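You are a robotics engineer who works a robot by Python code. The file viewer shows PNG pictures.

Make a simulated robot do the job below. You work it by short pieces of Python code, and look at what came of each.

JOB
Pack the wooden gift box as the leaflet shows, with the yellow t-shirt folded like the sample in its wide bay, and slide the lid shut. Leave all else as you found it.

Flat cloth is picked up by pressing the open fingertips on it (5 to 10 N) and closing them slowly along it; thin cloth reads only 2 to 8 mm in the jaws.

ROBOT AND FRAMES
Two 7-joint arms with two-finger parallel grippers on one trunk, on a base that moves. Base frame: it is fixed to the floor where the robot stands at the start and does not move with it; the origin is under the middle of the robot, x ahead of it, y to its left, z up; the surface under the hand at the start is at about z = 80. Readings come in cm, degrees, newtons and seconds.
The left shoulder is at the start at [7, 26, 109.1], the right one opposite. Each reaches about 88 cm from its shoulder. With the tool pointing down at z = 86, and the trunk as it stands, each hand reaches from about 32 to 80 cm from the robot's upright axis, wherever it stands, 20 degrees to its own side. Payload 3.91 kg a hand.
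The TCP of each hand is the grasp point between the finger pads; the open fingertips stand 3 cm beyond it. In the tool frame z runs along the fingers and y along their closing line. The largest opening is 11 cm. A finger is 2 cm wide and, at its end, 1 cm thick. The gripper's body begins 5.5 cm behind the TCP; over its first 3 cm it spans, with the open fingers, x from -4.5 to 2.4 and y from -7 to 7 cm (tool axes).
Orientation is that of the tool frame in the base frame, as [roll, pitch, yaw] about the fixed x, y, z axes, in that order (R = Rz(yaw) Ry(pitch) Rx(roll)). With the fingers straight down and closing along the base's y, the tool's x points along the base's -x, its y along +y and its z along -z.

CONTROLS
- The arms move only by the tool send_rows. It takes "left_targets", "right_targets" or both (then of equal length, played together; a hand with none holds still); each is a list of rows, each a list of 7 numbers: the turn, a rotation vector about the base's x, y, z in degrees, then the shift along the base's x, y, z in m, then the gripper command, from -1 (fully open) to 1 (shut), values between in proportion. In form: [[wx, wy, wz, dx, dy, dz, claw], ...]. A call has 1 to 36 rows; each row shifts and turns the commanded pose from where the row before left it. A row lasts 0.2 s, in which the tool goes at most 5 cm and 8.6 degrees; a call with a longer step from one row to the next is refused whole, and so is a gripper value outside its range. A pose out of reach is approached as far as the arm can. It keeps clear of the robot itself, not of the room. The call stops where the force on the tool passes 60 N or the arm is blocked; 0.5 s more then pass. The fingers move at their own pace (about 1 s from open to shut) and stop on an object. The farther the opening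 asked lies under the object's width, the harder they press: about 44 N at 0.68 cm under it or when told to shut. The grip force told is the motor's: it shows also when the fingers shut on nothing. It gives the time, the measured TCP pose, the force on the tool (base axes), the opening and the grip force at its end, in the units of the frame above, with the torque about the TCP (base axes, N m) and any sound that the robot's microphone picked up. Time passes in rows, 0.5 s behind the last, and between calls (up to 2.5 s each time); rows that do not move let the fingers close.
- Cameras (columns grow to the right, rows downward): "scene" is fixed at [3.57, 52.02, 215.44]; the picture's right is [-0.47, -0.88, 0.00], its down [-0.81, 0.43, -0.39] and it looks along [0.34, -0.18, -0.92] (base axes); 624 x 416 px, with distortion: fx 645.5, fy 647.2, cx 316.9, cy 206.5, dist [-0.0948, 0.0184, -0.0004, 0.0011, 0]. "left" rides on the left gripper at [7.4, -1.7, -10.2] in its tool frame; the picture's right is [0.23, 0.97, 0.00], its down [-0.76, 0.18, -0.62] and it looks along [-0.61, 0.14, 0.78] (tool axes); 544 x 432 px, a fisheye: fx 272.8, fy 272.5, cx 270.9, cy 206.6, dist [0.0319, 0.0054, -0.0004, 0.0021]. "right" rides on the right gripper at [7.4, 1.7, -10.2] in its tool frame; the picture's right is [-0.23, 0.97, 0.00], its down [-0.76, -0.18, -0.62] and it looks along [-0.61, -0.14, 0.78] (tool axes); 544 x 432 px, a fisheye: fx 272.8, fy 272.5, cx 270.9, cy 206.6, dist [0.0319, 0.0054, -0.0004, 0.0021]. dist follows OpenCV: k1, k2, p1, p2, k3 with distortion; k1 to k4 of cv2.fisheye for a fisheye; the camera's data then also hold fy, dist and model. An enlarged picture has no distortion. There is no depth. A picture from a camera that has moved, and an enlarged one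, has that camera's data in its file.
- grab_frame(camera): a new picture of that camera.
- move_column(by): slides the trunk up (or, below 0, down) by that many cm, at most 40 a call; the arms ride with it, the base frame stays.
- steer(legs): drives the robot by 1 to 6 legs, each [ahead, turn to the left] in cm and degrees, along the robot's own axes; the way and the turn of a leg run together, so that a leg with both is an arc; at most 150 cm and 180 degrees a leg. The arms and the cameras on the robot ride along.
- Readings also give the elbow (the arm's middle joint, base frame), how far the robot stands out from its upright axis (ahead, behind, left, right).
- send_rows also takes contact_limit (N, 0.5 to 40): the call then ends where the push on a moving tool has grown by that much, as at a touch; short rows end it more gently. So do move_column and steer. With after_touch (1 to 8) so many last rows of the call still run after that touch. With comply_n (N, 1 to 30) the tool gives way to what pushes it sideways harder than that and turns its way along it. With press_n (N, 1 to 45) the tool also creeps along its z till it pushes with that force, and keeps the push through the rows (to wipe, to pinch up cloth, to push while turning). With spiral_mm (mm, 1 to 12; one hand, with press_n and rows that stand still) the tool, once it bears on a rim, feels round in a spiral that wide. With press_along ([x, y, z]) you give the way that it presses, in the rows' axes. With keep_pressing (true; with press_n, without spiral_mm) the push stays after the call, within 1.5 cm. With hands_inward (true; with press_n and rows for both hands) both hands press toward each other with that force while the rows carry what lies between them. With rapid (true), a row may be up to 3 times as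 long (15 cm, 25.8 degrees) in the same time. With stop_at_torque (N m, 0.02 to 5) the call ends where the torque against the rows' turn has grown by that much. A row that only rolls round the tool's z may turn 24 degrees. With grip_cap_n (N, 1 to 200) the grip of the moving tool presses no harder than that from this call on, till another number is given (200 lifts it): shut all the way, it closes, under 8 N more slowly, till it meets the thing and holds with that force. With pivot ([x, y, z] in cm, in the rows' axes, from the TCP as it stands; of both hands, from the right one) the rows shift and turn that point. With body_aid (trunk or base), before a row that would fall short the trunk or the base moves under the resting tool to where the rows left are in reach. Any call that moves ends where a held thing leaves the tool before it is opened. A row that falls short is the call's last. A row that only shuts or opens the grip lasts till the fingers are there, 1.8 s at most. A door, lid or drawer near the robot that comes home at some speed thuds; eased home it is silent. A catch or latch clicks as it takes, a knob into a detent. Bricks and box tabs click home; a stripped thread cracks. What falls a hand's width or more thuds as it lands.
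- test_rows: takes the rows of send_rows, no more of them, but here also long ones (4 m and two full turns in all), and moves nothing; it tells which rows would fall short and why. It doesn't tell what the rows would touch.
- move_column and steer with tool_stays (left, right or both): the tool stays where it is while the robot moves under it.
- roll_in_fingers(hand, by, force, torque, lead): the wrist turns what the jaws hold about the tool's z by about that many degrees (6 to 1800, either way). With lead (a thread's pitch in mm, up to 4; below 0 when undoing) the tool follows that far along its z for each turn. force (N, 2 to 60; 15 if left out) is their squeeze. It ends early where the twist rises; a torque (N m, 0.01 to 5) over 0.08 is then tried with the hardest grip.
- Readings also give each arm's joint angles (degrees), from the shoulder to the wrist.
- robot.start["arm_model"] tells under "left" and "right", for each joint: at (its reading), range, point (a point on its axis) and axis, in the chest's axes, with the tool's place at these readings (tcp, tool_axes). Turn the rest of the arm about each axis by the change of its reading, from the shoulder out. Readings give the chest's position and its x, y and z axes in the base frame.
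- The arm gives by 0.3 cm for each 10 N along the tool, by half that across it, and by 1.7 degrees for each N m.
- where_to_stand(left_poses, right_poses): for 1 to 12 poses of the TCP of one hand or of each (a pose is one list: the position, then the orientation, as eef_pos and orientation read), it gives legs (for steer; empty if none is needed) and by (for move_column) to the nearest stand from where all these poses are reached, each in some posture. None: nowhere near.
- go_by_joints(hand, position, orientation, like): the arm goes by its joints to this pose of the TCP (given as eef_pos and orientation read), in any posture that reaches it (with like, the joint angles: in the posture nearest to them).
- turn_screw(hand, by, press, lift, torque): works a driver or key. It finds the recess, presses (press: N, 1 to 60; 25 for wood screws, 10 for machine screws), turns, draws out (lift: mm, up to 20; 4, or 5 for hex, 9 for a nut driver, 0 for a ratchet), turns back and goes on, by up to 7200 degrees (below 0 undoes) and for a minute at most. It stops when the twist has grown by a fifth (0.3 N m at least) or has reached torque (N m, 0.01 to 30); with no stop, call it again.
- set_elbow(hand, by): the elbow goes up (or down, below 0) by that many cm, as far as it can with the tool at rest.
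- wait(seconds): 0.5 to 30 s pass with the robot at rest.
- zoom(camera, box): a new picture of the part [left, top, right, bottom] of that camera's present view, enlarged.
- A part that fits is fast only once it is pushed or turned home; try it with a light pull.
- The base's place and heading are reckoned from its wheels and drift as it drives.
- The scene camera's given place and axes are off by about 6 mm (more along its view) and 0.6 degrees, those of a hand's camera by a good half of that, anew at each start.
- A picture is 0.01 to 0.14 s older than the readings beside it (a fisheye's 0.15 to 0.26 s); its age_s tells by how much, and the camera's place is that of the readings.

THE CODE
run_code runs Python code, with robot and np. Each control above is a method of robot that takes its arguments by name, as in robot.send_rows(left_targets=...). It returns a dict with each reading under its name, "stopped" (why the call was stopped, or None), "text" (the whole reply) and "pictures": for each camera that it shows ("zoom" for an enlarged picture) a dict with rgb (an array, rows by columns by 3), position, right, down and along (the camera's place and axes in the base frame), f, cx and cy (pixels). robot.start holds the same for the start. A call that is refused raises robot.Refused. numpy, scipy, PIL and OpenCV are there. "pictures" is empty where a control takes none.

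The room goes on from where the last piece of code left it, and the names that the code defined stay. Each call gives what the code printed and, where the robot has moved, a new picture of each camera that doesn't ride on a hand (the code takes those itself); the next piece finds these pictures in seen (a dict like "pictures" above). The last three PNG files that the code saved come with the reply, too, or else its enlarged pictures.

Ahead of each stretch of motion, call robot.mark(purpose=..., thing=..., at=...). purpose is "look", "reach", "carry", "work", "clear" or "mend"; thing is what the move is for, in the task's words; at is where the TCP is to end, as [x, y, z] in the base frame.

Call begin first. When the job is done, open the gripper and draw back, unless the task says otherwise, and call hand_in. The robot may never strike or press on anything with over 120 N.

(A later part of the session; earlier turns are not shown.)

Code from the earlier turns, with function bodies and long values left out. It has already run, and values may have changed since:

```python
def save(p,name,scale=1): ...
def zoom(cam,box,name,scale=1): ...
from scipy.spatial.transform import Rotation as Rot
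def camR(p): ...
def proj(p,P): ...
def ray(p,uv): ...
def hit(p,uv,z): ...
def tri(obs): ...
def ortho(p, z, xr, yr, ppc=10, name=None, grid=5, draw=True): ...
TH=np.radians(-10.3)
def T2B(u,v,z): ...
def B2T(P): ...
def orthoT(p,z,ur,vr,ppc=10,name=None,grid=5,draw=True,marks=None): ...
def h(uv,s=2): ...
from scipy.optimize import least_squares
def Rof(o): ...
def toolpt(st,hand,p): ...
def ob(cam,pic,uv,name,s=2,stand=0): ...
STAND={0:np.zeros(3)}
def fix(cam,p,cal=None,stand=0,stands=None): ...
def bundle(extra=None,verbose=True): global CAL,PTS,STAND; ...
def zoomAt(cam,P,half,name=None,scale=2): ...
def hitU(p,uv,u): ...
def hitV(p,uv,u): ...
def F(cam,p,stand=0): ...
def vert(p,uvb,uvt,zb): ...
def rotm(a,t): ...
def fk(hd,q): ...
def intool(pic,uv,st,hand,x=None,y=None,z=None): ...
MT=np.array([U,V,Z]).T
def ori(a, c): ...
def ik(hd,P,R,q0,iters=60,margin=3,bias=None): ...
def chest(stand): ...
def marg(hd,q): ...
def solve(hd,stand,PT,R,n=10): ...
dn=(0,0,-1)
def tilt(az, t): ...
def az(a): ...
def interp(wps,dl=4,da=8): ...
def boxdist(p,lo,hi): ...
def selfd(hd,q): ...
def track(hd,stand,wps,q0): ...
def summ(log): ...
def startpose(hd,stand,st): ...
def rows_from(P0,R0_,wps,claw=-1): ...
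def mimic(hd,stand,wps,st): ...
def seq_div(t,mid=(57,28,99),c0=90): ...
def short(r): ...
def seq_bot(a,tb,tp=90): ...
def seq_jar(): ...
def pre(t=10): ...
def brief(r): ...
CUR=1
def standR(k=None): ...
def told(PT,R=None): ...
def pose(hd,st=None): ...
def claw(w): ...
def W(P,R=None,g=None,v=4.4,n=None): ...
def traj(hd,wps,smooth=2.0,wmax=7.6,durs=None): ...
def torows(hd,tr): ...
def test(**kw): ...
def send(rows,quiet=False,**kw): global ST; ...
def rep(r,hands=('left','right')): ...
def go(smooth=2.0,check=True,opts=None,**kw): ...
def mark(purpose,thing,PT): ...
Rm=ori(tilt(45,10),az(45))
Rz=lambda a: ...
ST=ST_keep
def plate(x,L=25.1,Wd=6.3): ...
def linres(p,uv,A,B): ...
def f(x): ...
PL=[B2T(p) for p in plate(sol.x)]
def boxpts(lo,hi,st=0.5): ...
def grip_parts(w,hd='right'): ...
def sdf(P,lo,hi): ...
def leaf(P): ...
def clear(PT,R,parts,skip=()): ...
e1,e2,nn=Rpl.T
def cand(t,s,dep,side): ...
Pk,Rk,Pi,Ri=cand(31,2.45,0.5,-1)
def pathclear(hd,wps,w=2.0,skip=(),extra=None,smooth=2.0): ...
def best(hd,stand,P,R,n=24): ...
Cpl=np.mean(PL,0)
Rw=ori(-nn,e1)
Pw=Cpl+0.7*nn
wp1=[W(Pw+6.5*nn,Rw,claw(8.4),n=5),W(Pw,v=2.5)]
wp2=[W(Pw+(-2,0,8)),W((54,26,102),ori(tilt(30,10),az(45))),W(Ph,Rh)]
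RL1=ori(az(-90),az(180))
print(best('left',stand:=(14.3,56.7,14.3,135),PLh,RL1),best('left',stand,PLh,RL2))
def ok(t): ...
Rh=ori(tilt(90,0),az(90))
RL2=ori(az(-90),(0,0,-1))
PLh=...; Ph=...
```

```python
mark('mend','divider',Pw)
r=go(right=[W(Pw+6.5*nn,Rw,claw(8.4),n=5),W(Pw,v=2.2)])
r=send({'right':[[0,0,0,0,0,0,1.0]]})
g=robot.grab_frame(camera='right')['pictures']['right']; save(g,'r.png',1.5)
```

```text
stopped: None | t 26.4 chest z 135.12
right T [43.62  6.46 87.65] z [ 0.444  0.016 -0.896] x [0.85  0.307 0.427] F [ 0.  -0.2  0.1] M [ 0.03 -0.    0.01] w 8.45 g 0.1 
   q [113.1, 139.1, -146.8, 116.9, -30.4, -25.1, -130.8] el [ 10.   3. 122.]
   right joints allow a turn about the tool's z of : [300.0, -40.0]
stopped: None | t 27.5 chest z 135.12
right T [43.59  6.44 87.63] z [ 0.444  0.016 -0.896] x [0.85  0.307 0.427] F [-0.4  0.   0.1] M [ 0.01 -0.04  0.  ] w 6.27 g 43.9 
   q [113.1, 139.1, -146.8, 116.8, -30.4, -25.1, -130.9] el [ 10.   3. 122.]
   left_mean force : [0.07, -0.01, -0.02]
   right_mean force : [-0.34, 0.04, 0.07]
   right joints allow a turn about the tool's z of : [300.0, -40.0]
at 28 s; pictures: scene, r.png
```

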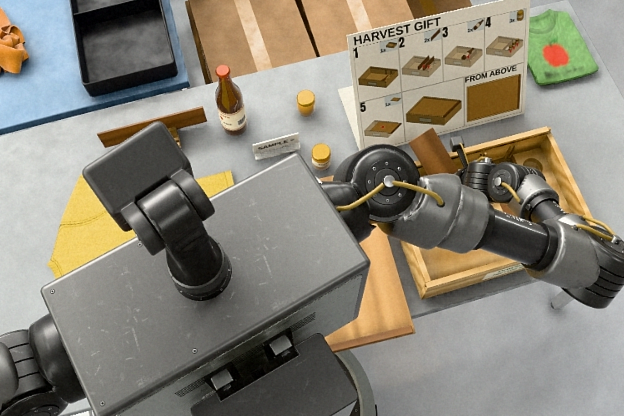

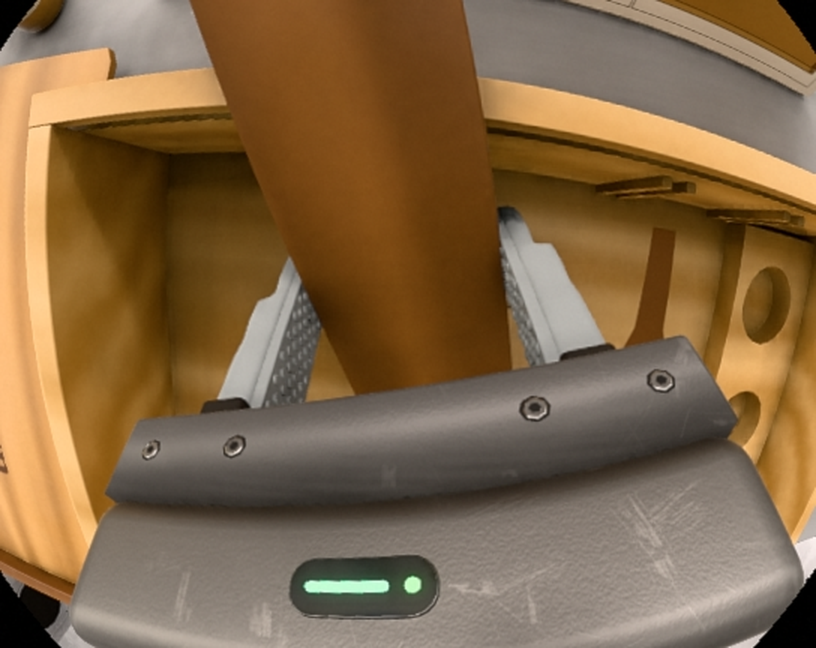

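```python
Ph=np.array([58,61,102.]); Rh=ori(dn,az(90))
plate_in={'plate':boxpts((-12.5,-3.2,0.7),(12.5,3.2,1.1),0.8)}
Pn,Rn=pose('right')
wp=[W(Pn+(0,0,9),ori(tilt(2,14),e1),v=3),W((56,22,99),ori(dn,az(35)),v=4),W((59,42,101),ori(dn,az(60)),v=4),W(Ph,Rh,v=4)]
print(pathclear('right',wp,6.3,extra=plate_in))
mark('mend','divider',Ph)
r=go(right=wp)
def stand_now():
    x,y,hh=ST['robot x, y, heading']; Rs,t=standR(); p=B2T(Rs@np.array([x,y,0])+t); return (p[0],p[1],hh+STAND[CUR][2]-np.degrees(TH),ST['chest position'][2])
def jointpath(hd,q1,w=3,n=20,skip=()):
    c,Rc=chest(stand_now()); q0=np.array(ST[hd+'_joint angles']); parts=grip_parts(w,hd)
    for s in np.linspace(0,1,n+1)[::2]:
        q=q0+(np.array(q1)-q0)*s; p,R,pts,_=fk(hd,q); P=B2T(Rc@p+c)
        print(round(s,1),P.round(0),'el',B2T(Rc@pts[3]+c).round(0),clear(P,Rc@R,parts,skip)[0],'self',round(selfd(hd,q)))
PLh=Ph+(0,11.2,-0.9)
bl=best('left',stand_now(),PLh+(0,7,0),RL1); print(bl); jointpath('left',bl[0][1])
D1=zoom('right',[150,0,420,120],'z1.png',1.5)
```

```text
(20, [((0.52, 'plate', 'far'), 1), ((2.34, 'plate', 'far'), 2), ((3.66, 'fing', 'far'), 3)])
stopped: None | t 32.0 chest z 135.13
right T [ 58.01  61.02 102.01] z [ 0.003 -0.    -1.   ] x [0.001 1.    0.   ] F [-0.5 -0.1 -0.6] M [ 0.01 -0.07  0.01] w 6.27 g 43.4 
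   q [94.2, 8.2, -110.3, 110.0, -70.1, -2.9, -65.0] el [ 64.  41. 137.]
   right joints allow a turn about the tool's z of : [240.0, -110.0]
[(40, [48, 36, -70, 76, -44, 57, 115], [34, 109, 114])]
0.0 [ 38. 116. 127.] el [ 14. 113. 159.] (43.83, 'fing', 'table') self 27
0.1 [ 37. 117. 123.] el [ 10. 116. 154.] (40.18, 'fing', 'table') self 29
0.2 [ 37. 117. 120.] el [  8. 119. 148.] (36.01, 'fing', 'table') self 30
0.3 [ 38. 116. 115.] el [  7. 120. 142.] (31.68, 'fing', 'table') self 31
0.4 [ 40. 114. 111.] el [  8. 121. 136.] (27.48, 'fing', 'table') self 32
0.5 [ 42. 111. 107.] el [ 10. 121. 130.] (23.79, 'fing', 'table') self 31
0.6 [ 46. 106. 104.] el [ 13. 120. 125.] (19.93, 'body', 'table') self 30
0.7 [ 49. 100. 102.] el [ 18. 119. 120.] (16.67, 'body', 'table') self 28
0.8 [ 53.  94. 101.] el [ 23. 116. 117.] (14.7, 'body', 'table') self 26
0.9 [ 56.  87. 101.] el [ 28. 113. 115.] (13.96, 'body', 'table') self 24
1.0 [ 58.  80. 101.] el [ 34. 109. 114.] (14.2, 'body', 'table') self 21
at 32 s; pictures: scene, z1.png
```

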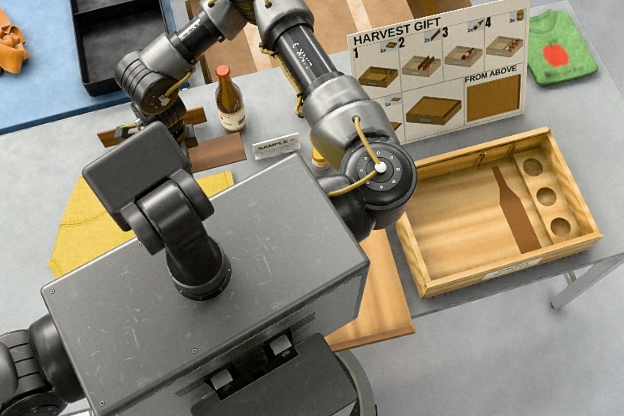

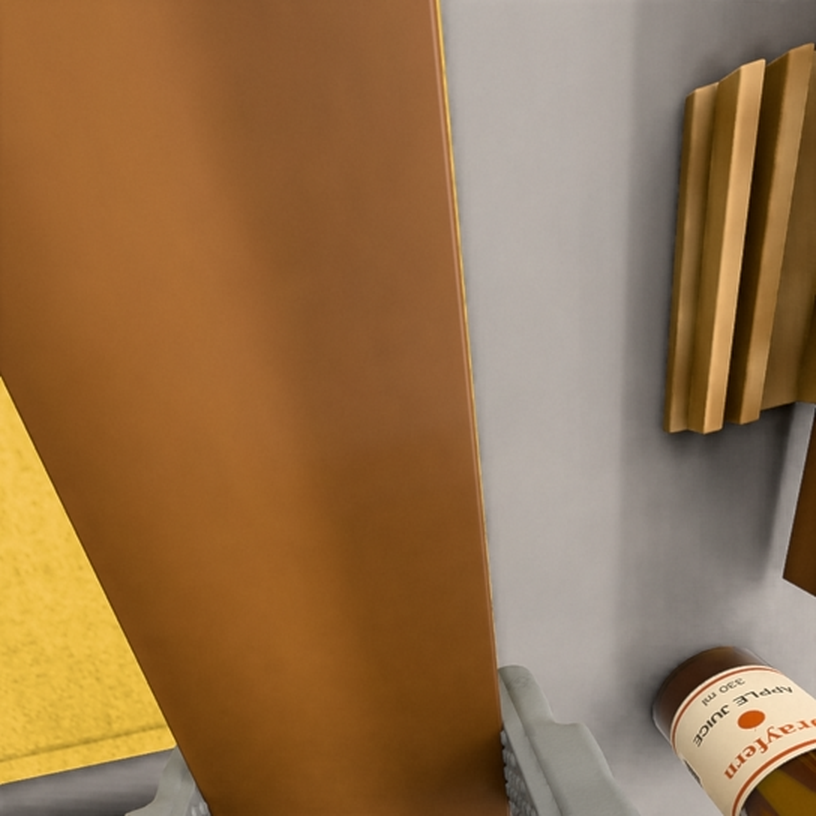

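```python
def intoolF(cam,pic,uv,st,**kw): return intool(fix(cam,pic),uv,st,cam,**kw)
print([intoolF('right',D1,h(uv,1.5),ST,y=-3.2).round(2) for uv in [(1,378),(100,590),(205,810)]],[intoolF('right',D1,h(uv,1.5),ST,y=3.2).round(2) for uv in [(437,2),(472,400),(503,730)]])
def gobj(hd,PT,R,like=None):
    global ST
    P,Rt=told(PT,R); kw=dict(hand=hd,position=[float(a) for a in P],orientation=[float(a) for a in Rot.from_matrix(Rt).as_euler('xyz',degrees=True)])
    if like is not None: kw['like']=[float(a) for a in like]
    ST=robot.go_by_joints(**kw); rep(ST,[hd]); return ST
mark('mend','divider',PLh)
r=gobj('left',PLh+(0,8,0),RL1,bl[0][1])
g=robot.grab_frame(camera='left')['pictures']['left']; save(g,'l.png',1.5)
D2=zoom('left',[170,90,370,270],'z1.png',2)
```

```text
[array([ 8.08, -3.2 ,  0.84]), array([ 5.07, -3.2 ,  0.76]), array([ 0.25, -3.2 ,  0.73])] [array([ 9.74,  3.2 , -0.13]), array([6.4, 3.2, 0. ]), array([ 1.26,  3.2 , -0.04])]
stopped: None | t 36.0 chest z 135.14
left T [ 57.99  80.15 101.08] z [ 0.001 -1.     0.   ] x [-1.    -0.001 -0.002] F [ 0.3 -0.9 -0.3] M [-0.02 -0.01  0.05] w 11.01 g 0.1 
   q [48.8, 36.4, -71.3, 75.1, -44.4, 58.2, 114.4] el [ 33. 110. 115.]
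at 36 s; pictures: scene, l.png, z1.png
```

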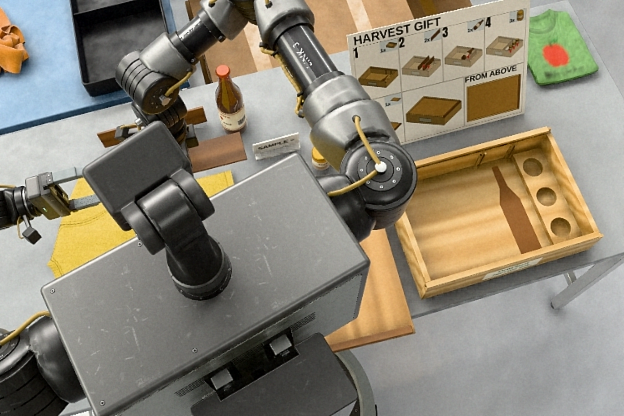

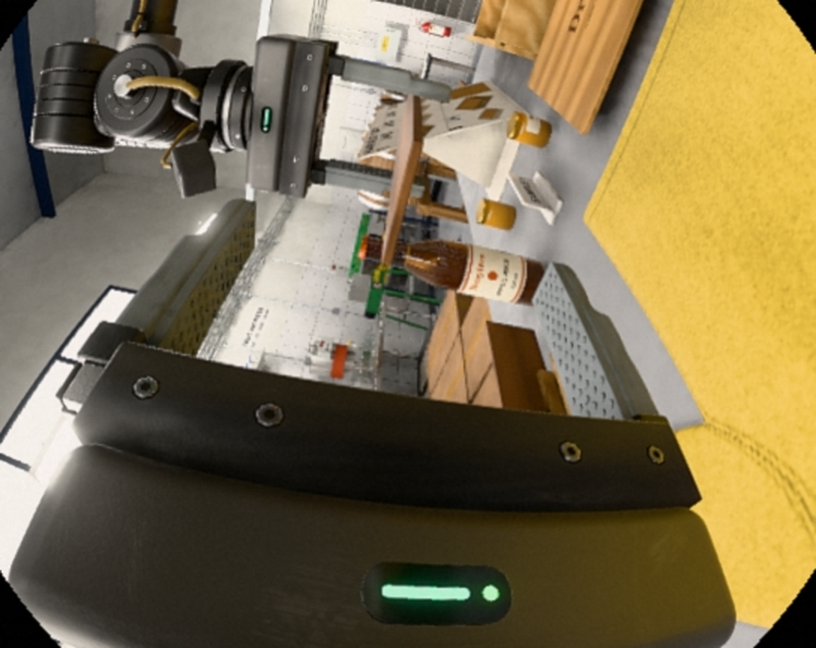

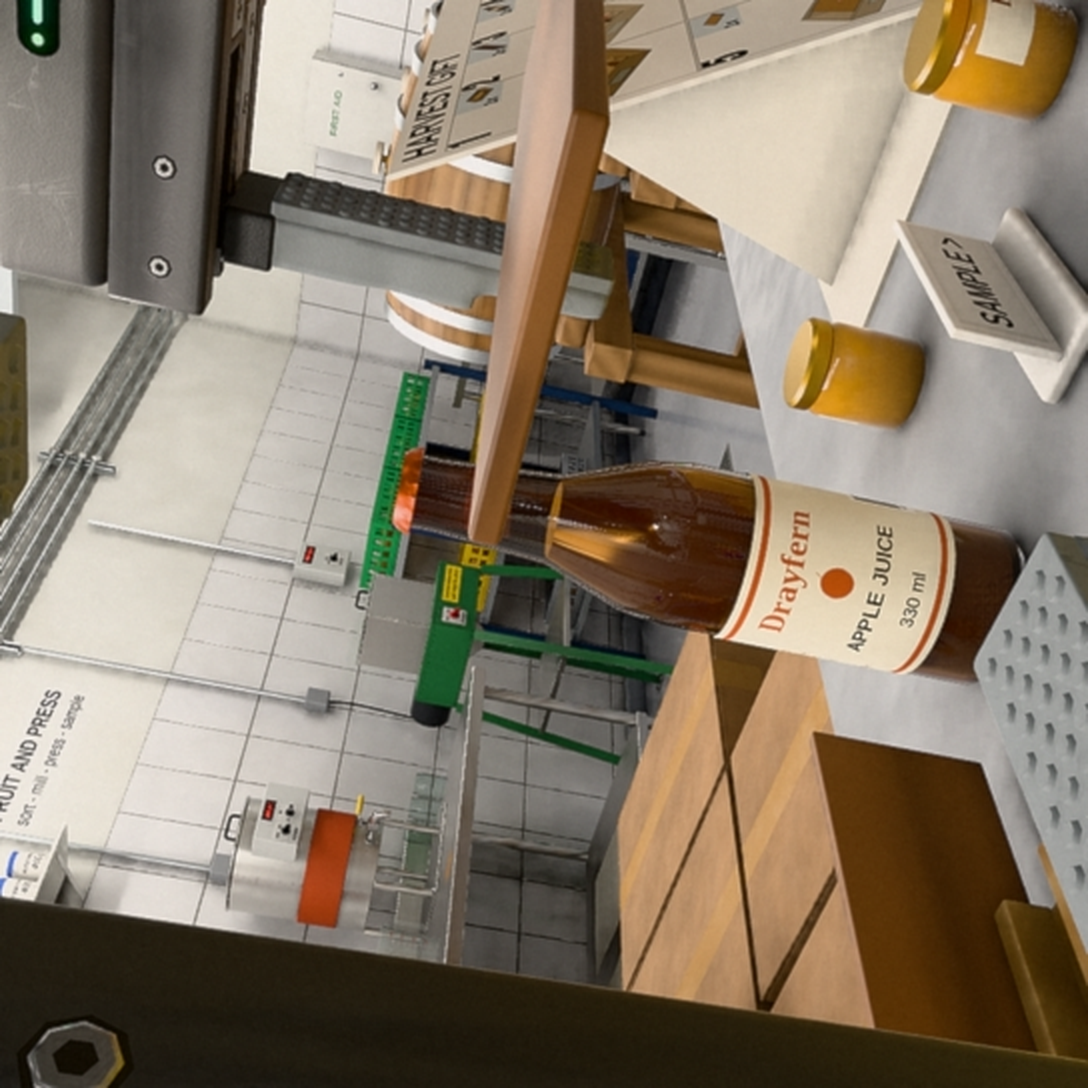

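```python
d2=F('left',D2,1)
a=B2T(hitU(d2,h((594,117)),58.01-3.2)); b=B2T(hitU(d2,h((486,541)),58.01+3.2)); print(a.round(2),b.round(2))
a=B2T(hitV(d2,h((594,117)),73.5)); b=B2T(hitV(d2,h((486,541)),73.5)); print(a.round(2),b.round(2))
```

```text
[ 54.81  73.88 101.27] [ 61.21  73.17 101.32]
[ 54.91  73.5  101.24] [ 61.    73.5  101.34]
at 36 s; pictures: none, as the robot has not moved
```

```python
r=go(left=[W((57.97,72.3,101.3),RL1,claw(3.0),v=1.8)],smooth=1.5)
r=send({'left':[[0,0,0,0,0,0,1.0]]})
if 0.2<r['left_width']<0.6:
    Pr,Rr=pose('right'); Pl,Rl=pose('left'); Rp8=ori(tilt(90,8),az(90))
    r=go(right=[W(Pr,Rr,claw(8.0),n=2),W(Pr+(0,0,7),Rr,n=3,v=3),W(Pr+(0,-0.5,7),Rp8,claw(2.8),n=10)],
         left=[W(Pl,Rl),W(Pl,Rl),W(Pl,RL2)],smooth=1.2)
    g=robot.grab_frame(camera='left')['pictures']['left']; save(g,'l.png',1.5)
    E1=zoom('right',[150,0,420,120],'z1.png',2); E2=zoom('right',[190,110,350,280],'z2.png',1.5)
```

```text
stopped: None | t 37.5 chest z 135.14
left T [ 58.03  72.37 101.3 ] z [-0.003 -1.     0.   ] x [-1.     0.003  0.   ] F [ 0.5 -0.3 -0.1] M [0.02 0.   0.01] w 3.04 g 0.1 
   q [44.5, 30.5, -66.8, 80.8, -42.3, 47.1, 118.6] el [ 33. 107. 112.]
   left joints allow a turn about the tool's z of : [340.0, -70.0]
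stopped: None | t 38.2 chest z 135.14
left T [ 58.05  72.38 101.29] z [-0.003 -1.     0.   ] x [-1.     0.003 -0.002] F [ 0.3 -0.2 -0.3] M [-0.03 -0.1  -0.01] w 0.42 g 44.2 
   q [44.6, 30.5, -66.8, 80.7, -42.3, 47.2, 118.4] el [ 33. 107. 112.]
   left_mean force : [0.3, -0.35, -0.19]
   right_mean force : [-0.37, -0.2, -0.64]
   left joints allow a turn about the tool's z of : [340.0, -70.0]
stopped: None | t 42.3 chest z 135.1
right T [ 58.08  60.46 108.98] z [-0.003  0.137 -0.991] x [0.003 0.991 0.137] F [-0.5 -0.1 -0.3] M [ 0.02 -0.07  0.  ] w 2.98 g 0.0 
   q [102.9, 15.2, -107.6, 119.3, -64.6, 0.6, -62.4] el [ 64.  37. 143.]
left T [ 58.03  72.33 101.3 ] z [-0.005 -1.    -0.   ] x [-0.007  0.    -1.   ] F [ 0.4 -0.3 -0.3] M [ 0.04 -0.    0.02] w 0.4 g 44.1 
   q [52.3, 33.4, -85.5, 83.5, -19.0, 50.4, 41.9] el [ 35. 109. 115.]
   left joints allow a turn about the tool's z of : [250.0, -160.0]
   right joints allow a turn about the tool's z of : [230.0, -110.0]
at 42 s; pictures: scene, l.png, z1.png, z2.png
```

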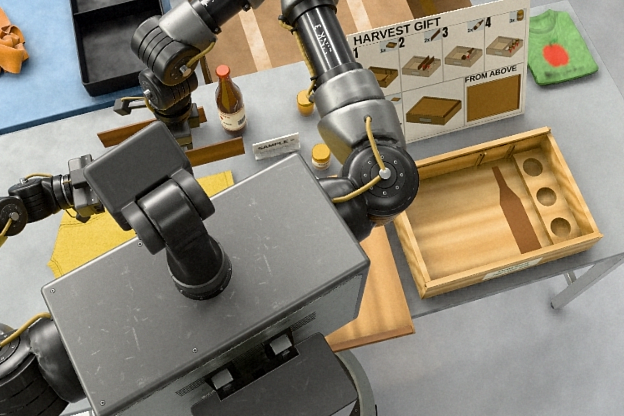

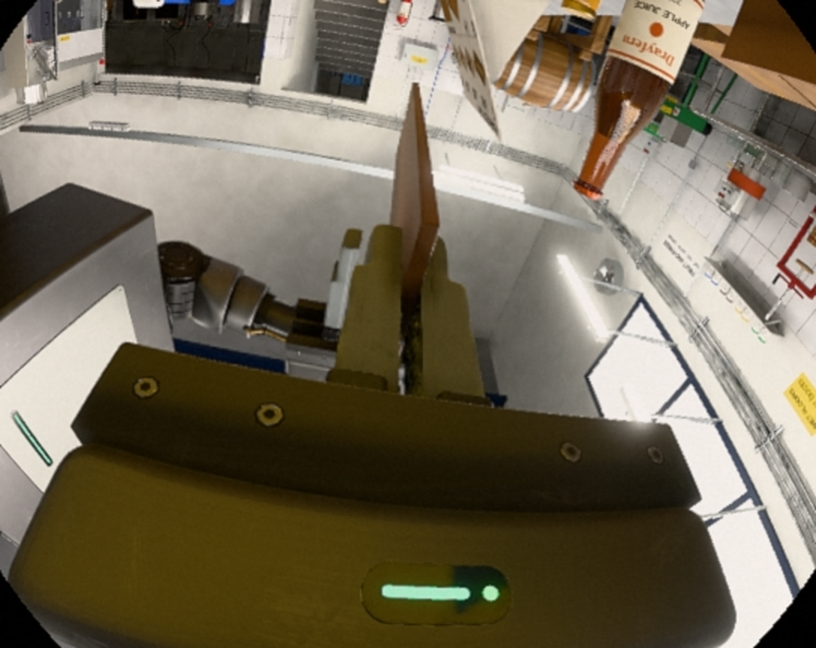

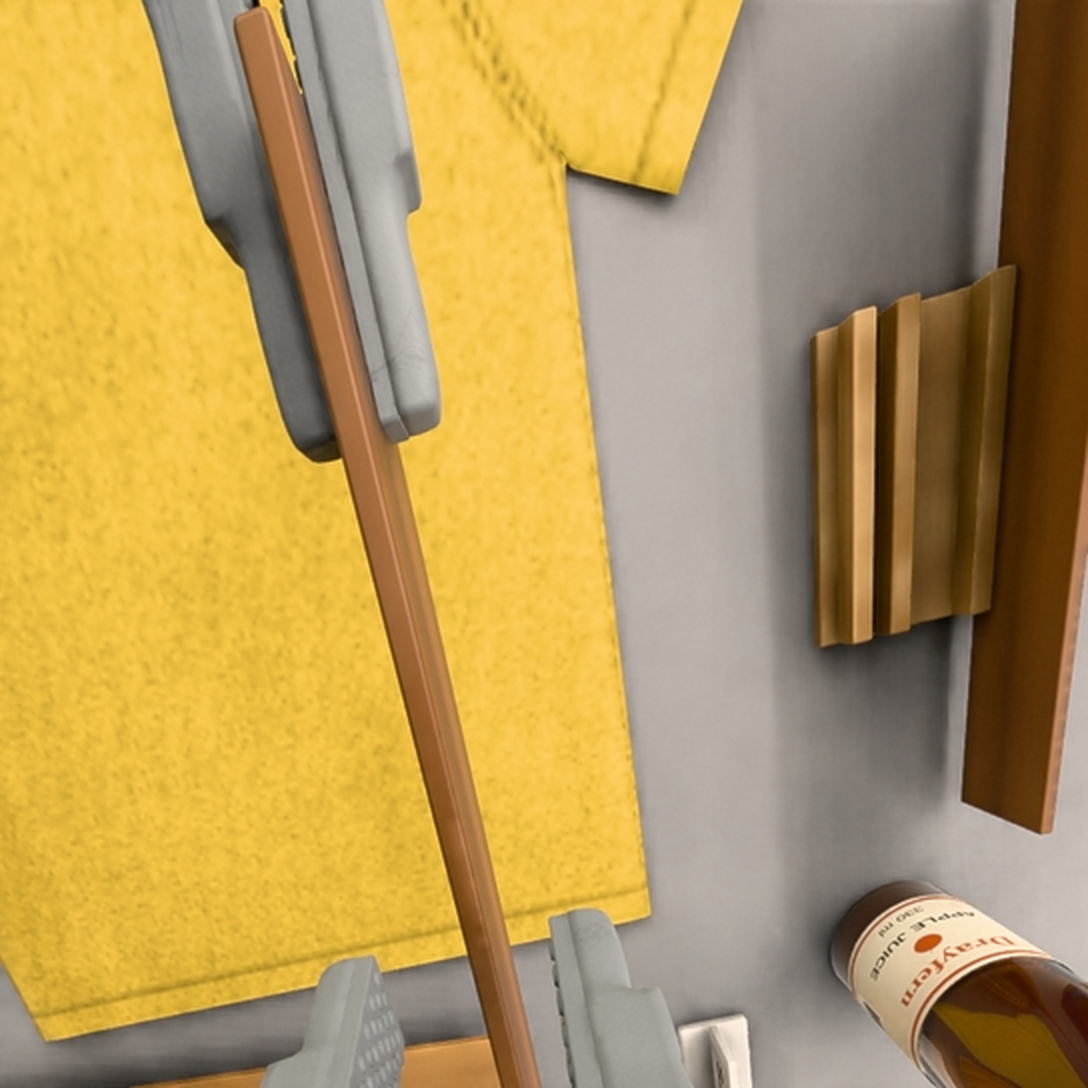

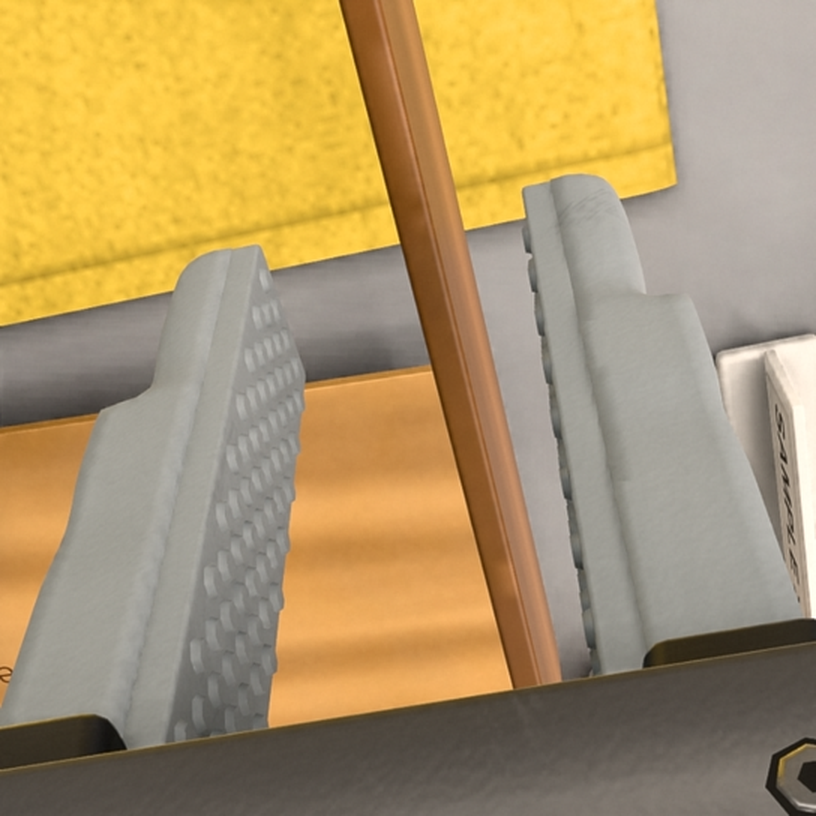

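```python
E3=zoom('left',[215,40,345,200],'z1.png',2)
E4=zoom('scene',[165,115,269,184],'z2.png',2)
```

```text
at 42 s; pictures: z1.png, z2.png
```

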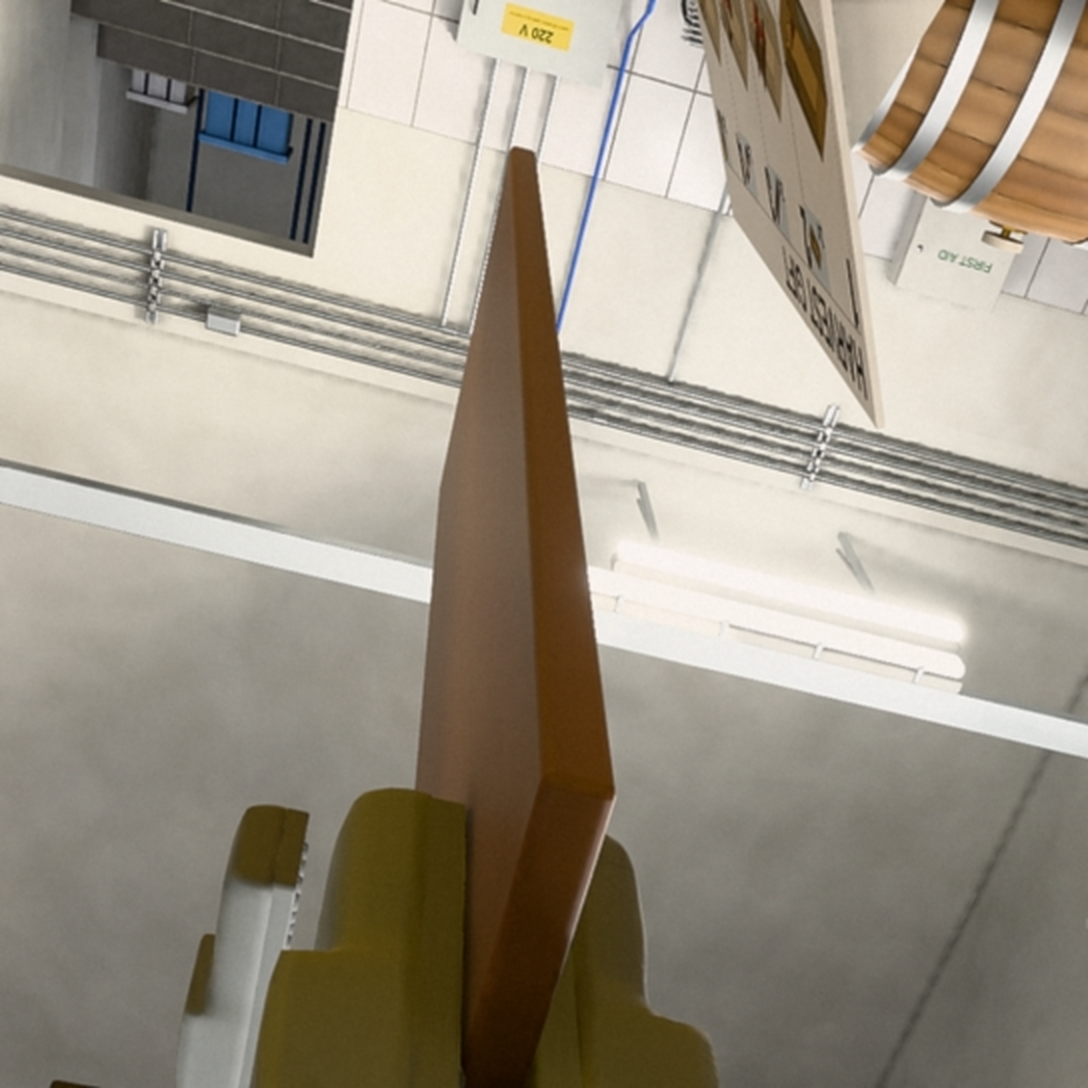

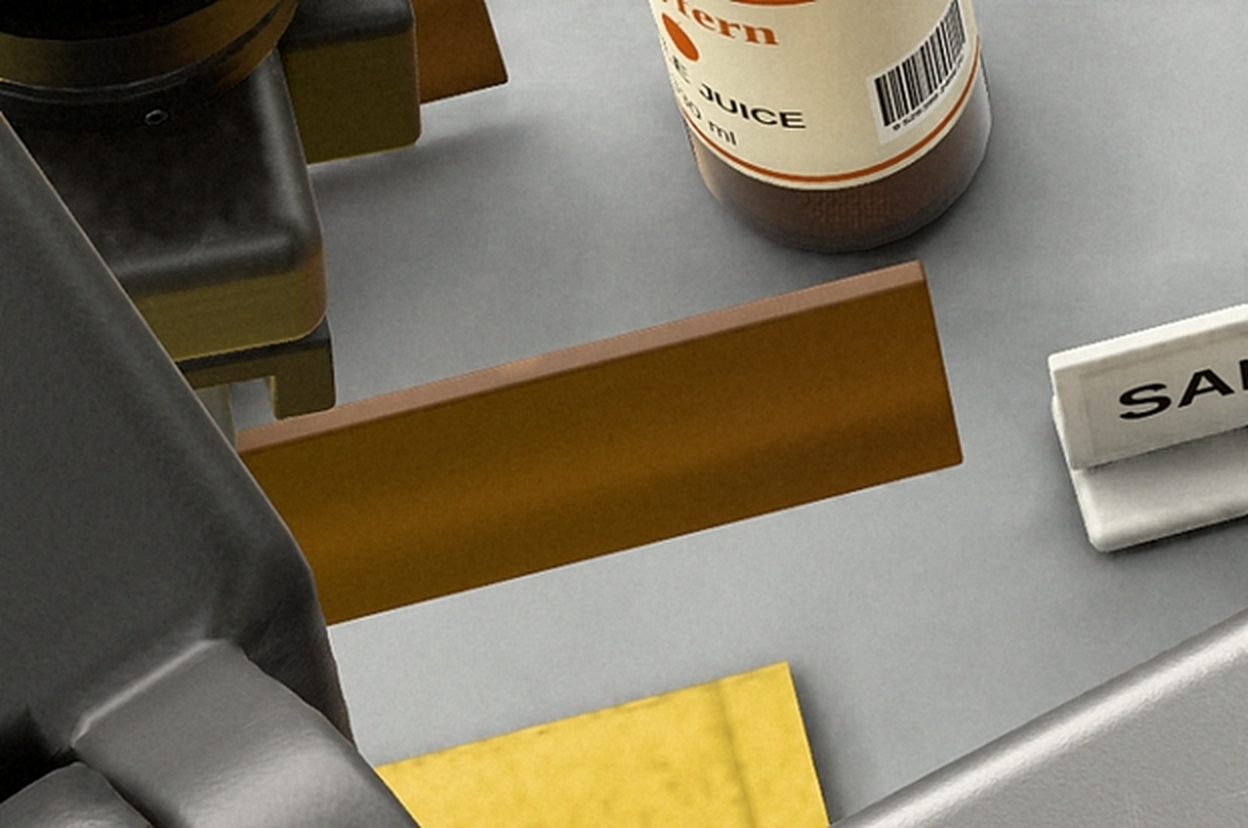

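```python
e1p=F('right',E1,1); e2p=F('right',E2,1); e3p=F('left',E3,1); e4p=F('scene',E4)
def fitplate(obs,lines,c0,R0_,L=25.03,Hh=6.4):
    # plate frame: x along length, y thickness, z up ; coordinates given as (sx,y,sz)
    def pt(x,a): return T2B(*x[:3])+Rot.from_rotvec(x[3:]).as_matrix()@R0_@np.array([a[0]*L/2,a[1],a[2]*Hh/2])
    def f(x):
        r=[]
        for p,uv,a,s in obs:
            P=pt(x,a); r+=list((proj(p,P)[0]-uv)/p['f']*np.linalg.norm(P-p['position'])/s)
        for p,uv,a,b,s in lines: r.append(linres(p,uv,pt(x,a),pt(x,b))/s)
        r+=list(x[3:]/0.05); return r
    sol=least_squares(f,np.concatenate([c0,[0,0,0]])); R=Rot.from_rotvec(sol.x[3:]).as_matrix()@R0_
    print('cost',round(sol.cost,1),np.round(sol.fun,1)); return sol.x[:3],R
R0p=MT@np.array([[0,1,0],[-1,0,0],[0,0,1.]]).T  # x=+V, y=-U
Cd,Rd=fitplate([(e1p,h((250,11)),(1,0,1),0.04),(e3p,h((523,148)),(-1,0,-1),0.08),(e3p,h((578,790)),(1,0,-1),0.04),(e3p,h((440,490)),(-1,0.21,1),0.15),(e4p,h((921,269)),(-1,0,1),0.1),(e4p,h((963,462)),(-1,0.21,-1),0.1)],
   [(e2p,h((513,688),1.5),(1,0.21,1),(-1,0.21,1),0.03),(e2p,h((340,0),1.5),(1,0.21,1),(-1,0.21,1),0.03),(e4p,h((330,625)),(1,0.21,-1),(-1,0.21,-1),0.1)],(58,61,101.3),R0p)
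print(Cd.round(2),(MT.T@Rd).round(4))
```

```text
cost 7.4 [ 0.2  0.3  1.5  0.9  0.   0.3  1.9  1.1 -0.3  0.1 -0.4  2.   0.7 -0.
  1.2  0.4  0.6  0. ]
[ 58.11  60.79 101.21] [[-0.001  -0.9994  0.0341]
 [ 0.9999 -0.0014 -0.0135]
 [ 0.0135  0.0341  0.9993]]
at 42 s; pictures: none, as the robot has not moved
```

```python
r=go(right=[W((58.1,60.6,103.2),Rp8,v=2.2)],smooth=1.5)
r=send({'right':[[0,0,0,0,0,0,1.0]]})
Pg,Rg=pose('right')
if 0.2<r['right_width']<0.6:
    Pl,Rl=pose('left')
    r=go(left=[W(Pl,Rl,claw(3.0),n=2),W(Pl+(0,8,0),Rl,v=3),W((52,94,106),ori(tilt(-90,60),az(180)))],smooth=1.5)
    E5=zoom('right',[100,0,460,140],'z1.png',2); stE5=ST
```

```text
stopped: None | t 43.7 chest z 135.11
right T [ 58.02  60.55 103.21] z [ 0.007  0.141 -0.99 ] x [0.001 0.99  0.141] F [-0.4 -0.2 -0.3] M [ 0.04 -0.06  0.  ] w 2.98 g 0.0 
   q [95.9, 14.2, -111.0, 116.3, -62.7, -7.1, -65.8] el [ 64.  37. 138.]
   right joints allow a turn about the tool's z of : [240.0, -110.0]
stopped: None | t 44.5 chest z 135.1
right T [ 58.06  60.55 103.19] z [ 0.004  0.141 -0.99 ] x [0.001 0.99  0.141] F [ 0.1 -0.4 -0.3] M [0.05 0.05 0.  ] w 0.4 g 43.7 
   q [95.9, 14.3, -111.0, 116.1, -62.6, -6.9, -66.0] el [ 64.  37. 138.]
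   left_mean force : [0.12, -0.35, -0.25]
   right_mean force : [-0.23, -0.18, -0.23]
   right joints allow a turn about the tool's z of : [240.0, -110.0]
stopped: None | t 49.4 chest z 135.12
left T [ 51.88  94.06 105.99] z [ 0.009 -0.863 -0.505] x [-1.    -0.008 -0.005] F [ 0.3 -0.4  0.2] M [0.1  0.03 0.02] w 2.9 g 0.1 
   q [65.9, 59.0, -79.0, 95.3, -57.2, 42.5, 117.0] el [ 26. 120. 127.]
   left joints allow a turn about the tool's z of : [310.0, -60.0]
at 49 s; pictures: scene, z1.png
```

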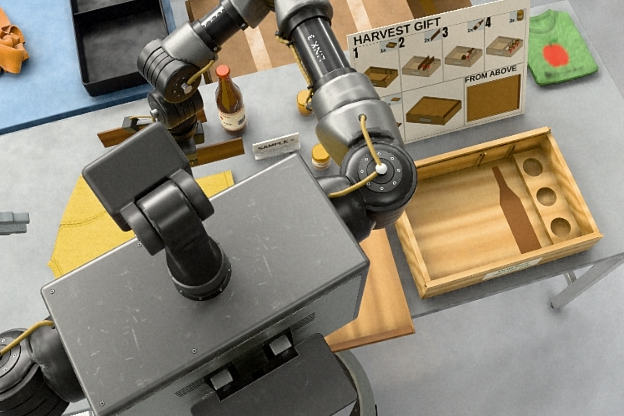

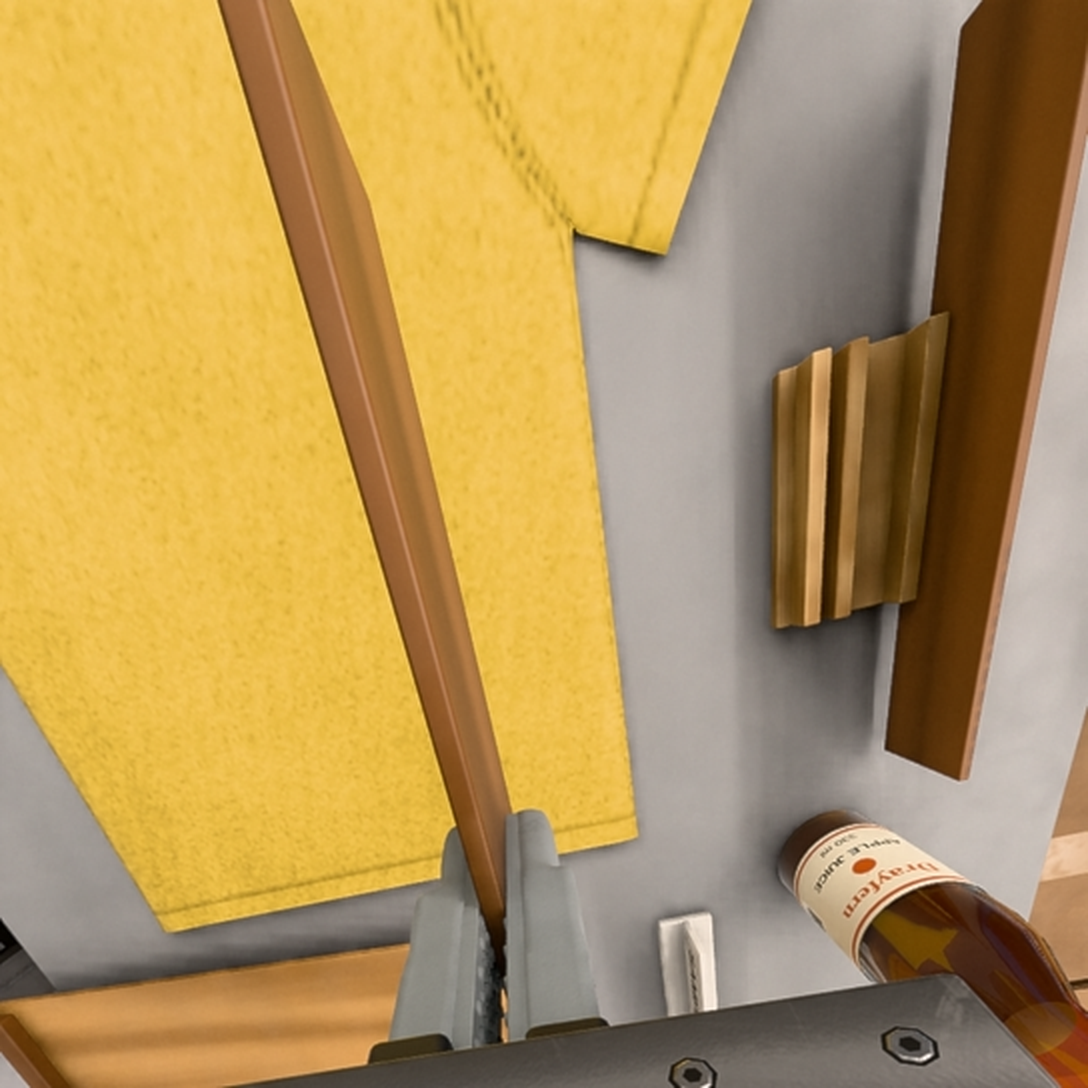

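```python
e5=F('right',E5,1); print('bottom corner',B2T(hit(e5,h((371,205)),98.18)).round(2))
def inhand(Cd,xdir,Pg,Rg):
    Rt=MT.T@Rg; y=Rt[:,1]; x=np.array(xdir,float); x-=y*(x@y); x/=np.linalg.norm(x); z=np.cross(x,y); 
    if z[2]<0: y=-y; z=-z
    Rp_=np.array([x,y,z]).T; return Rt.T@(np.array(Cd)-Pg),Rt.T@Rp_
def toolfor(C,Robj,off,Rrel):
    Rt=Robj@Rrel.T; return np.array(C,float)-Rt@off,MT@Rt
offD,RrelD=inhand(Cd,(MT.T@Rd)[:,0],Pg,Rg)
Ph2,Rh2=toolfor((36.45,-11.05,93.5),np.eye(3),offD,RrelD); print(Ph2.round(2),(MT.T@Rh2).round(3))
mark('carry','divider',Ph2-(0,0,9.3))
wp=[W((60,44,101),Rz(-22)@Rg,v=3.6),W((57,27,99.5),Rz(-47)@Rg,v=3.6),W(Ph2+(0,0,2),Rh2,v=3.6),W(Ph2,v=2)]
r=go(right=wp)
G1=zoom('right',[100,0,460,140],'z1.png',2); G2=zoom('right',[190,110,350,280],'z2.png',1.5); stG=ST
```

```text
bottom corner [58.4  73.31 98.18]
[ 36.24 -11.01  95.49] [[ 0.992 -0.     0.128]
 [ 0.    -1.     0.   ]
 [ 0.128 -0.    -0.992]]
stopped: None | t 54.6 chest z 135.13
right T [ 36.26 -11.09  95.5 ] z [ 0.124  0.001 -0.992] x [0.992 0.004 0.124] F [-0.5 -0.3 -0.1] M [ 0.03 -0.07  0.  ] w 0.4 g 43.3 
   q [92.3, 129.4, -119.0, 95.9, -56.4, -1.7, -110.4] el [ 13.  -1. 133.]
   right joints allow a turn about the tool's z of : [290.0, -70.0]
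at 55 s; pictures: scene, z1.png, z2.png
```

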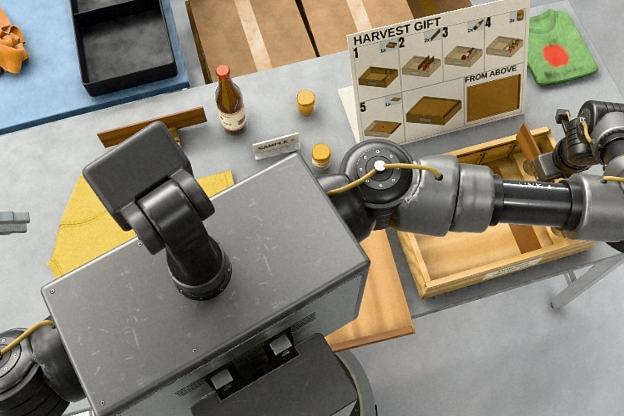

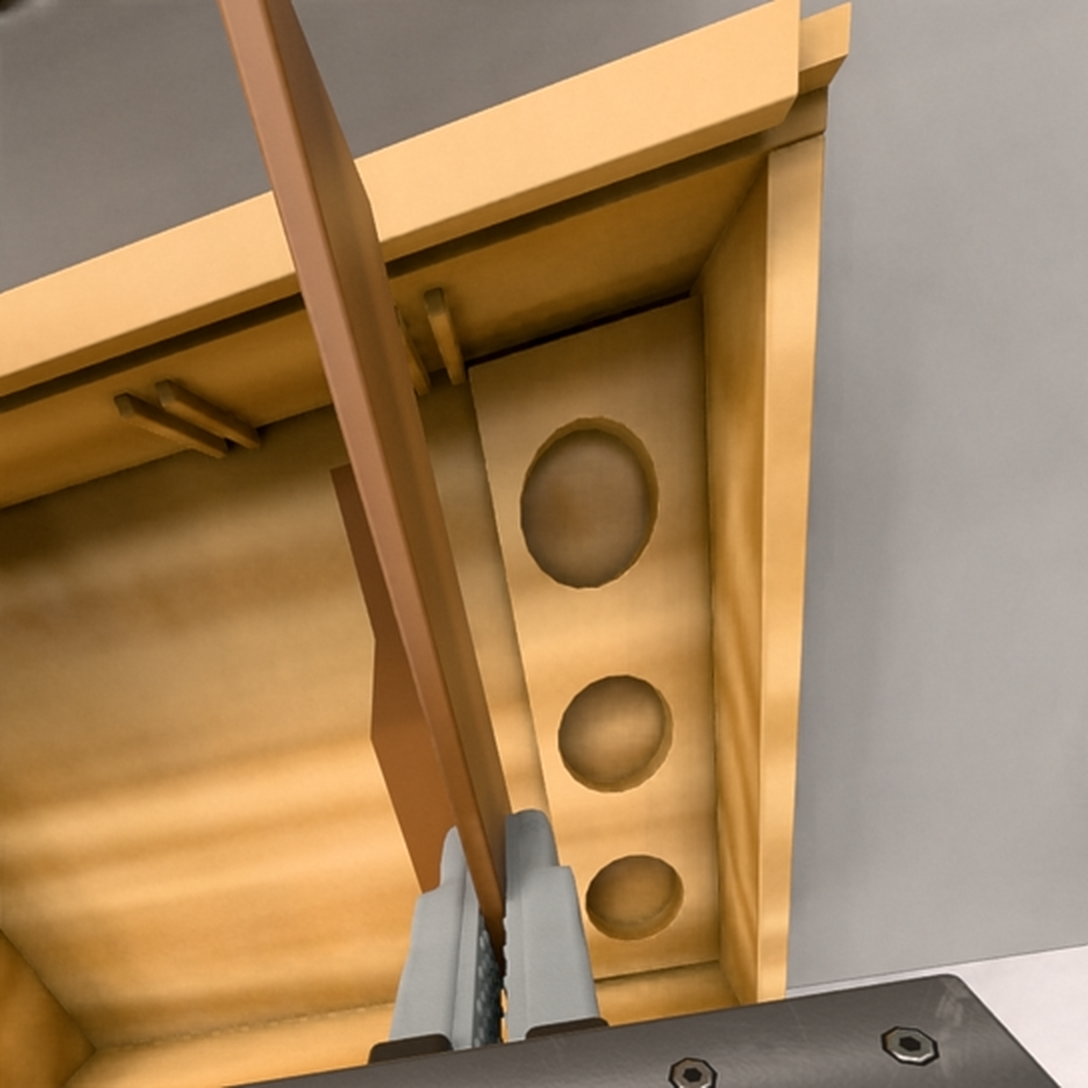

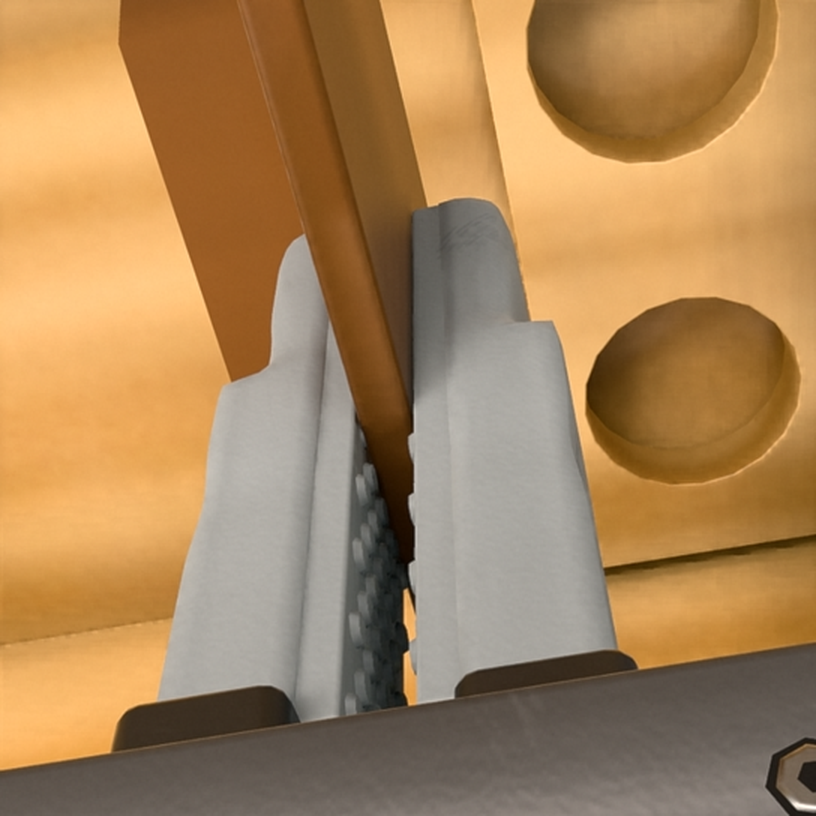

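```python
g1=F('right',G1,1)
G3=zoom('right',[170,0,300,70],'z1.png',2); g3=F('right',G3,1)
def H_(p,uv,z,s=2): return B2T(hit(p,h(uv,s),z)).round(2)
print('ribs',[H_(g1,uv,86.6) for uv in [(123,402),(165,388),(433,296)]])
print('far wall inner top',[H_(g1,uv,89.2) for uv in [(2,377),(382,242),(797,94)]],'outer',[H_(g1,uv,89.2) for uv in [(2,293),(356,160)]])
print('right wall inner',[H_(g1,uv,87.7) for uv in [(769,152),(757,1000)]],'block',[H_(g1,uv,82.2) for uv in [(470,368),(548,825)]])
print('wells',[H_(g1,uv,82.2) for uv in [(590,502),(616,733),(635,897)]])
Pn,Rn=pose('right'); Rt=MT.T@Rn; Cn=Pn+Rt@offD; Rpn=Rt@RrelD; print('plate',Cn.round(2),Rpn[:,0].round(4))
zb=Cn[2]+12.5*Rpn[2,0]-3.2
print('corner',H_(g1,(371,205),zb),'bottom edge',H_(g1,(509,815),zb),'top left edge',[H_(g1,uv,zb+6.4) for uv in [(218,2),(450,815)]])
```

```text
ribs [array([48.7 , -3.35, 86.6 ]), array([48.7 , -4.58, 86.6 ]), array([ 48.72, -11.85,  86.6 ])]
far wall inner top [array([48.87, -2.14, 89.2 ]), array([ 48.86, -11.17,  89.2 ]), array([ 48.86, -19.25,  89.2 ])] outer [array([50.01, -3.03, 89.2 ]), array([ 49.99, -11.03,  89.2 ])]
right wall inner [array([ 48.79, -19.29,  87.7 ]), array([ 26.06, -19.22,  87.7 ])] block [array([ 48.36, -12.32,  82.2 ]), array([ 33.19, -12.01,  82.2 ])]
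wells [array([ 44.25, -15.47,  82.2 ]), array([ 36.51, -15.44,  82.2 ]), array([ 28.75, -15.43,  82.2 ])]
plate [ 36.46 -11.13  93.51] [ 1.      0.0041 -0.004 ]
corner [ 48.95 -11.22  90.26] bottom edge [ 36.84 -11.2   90.26] top left edge [array([ 47.99, -10.79,  96.66]), array([ 39.3 , -10.79,  96.66])]
at 55 s; pictures: z1.png
```

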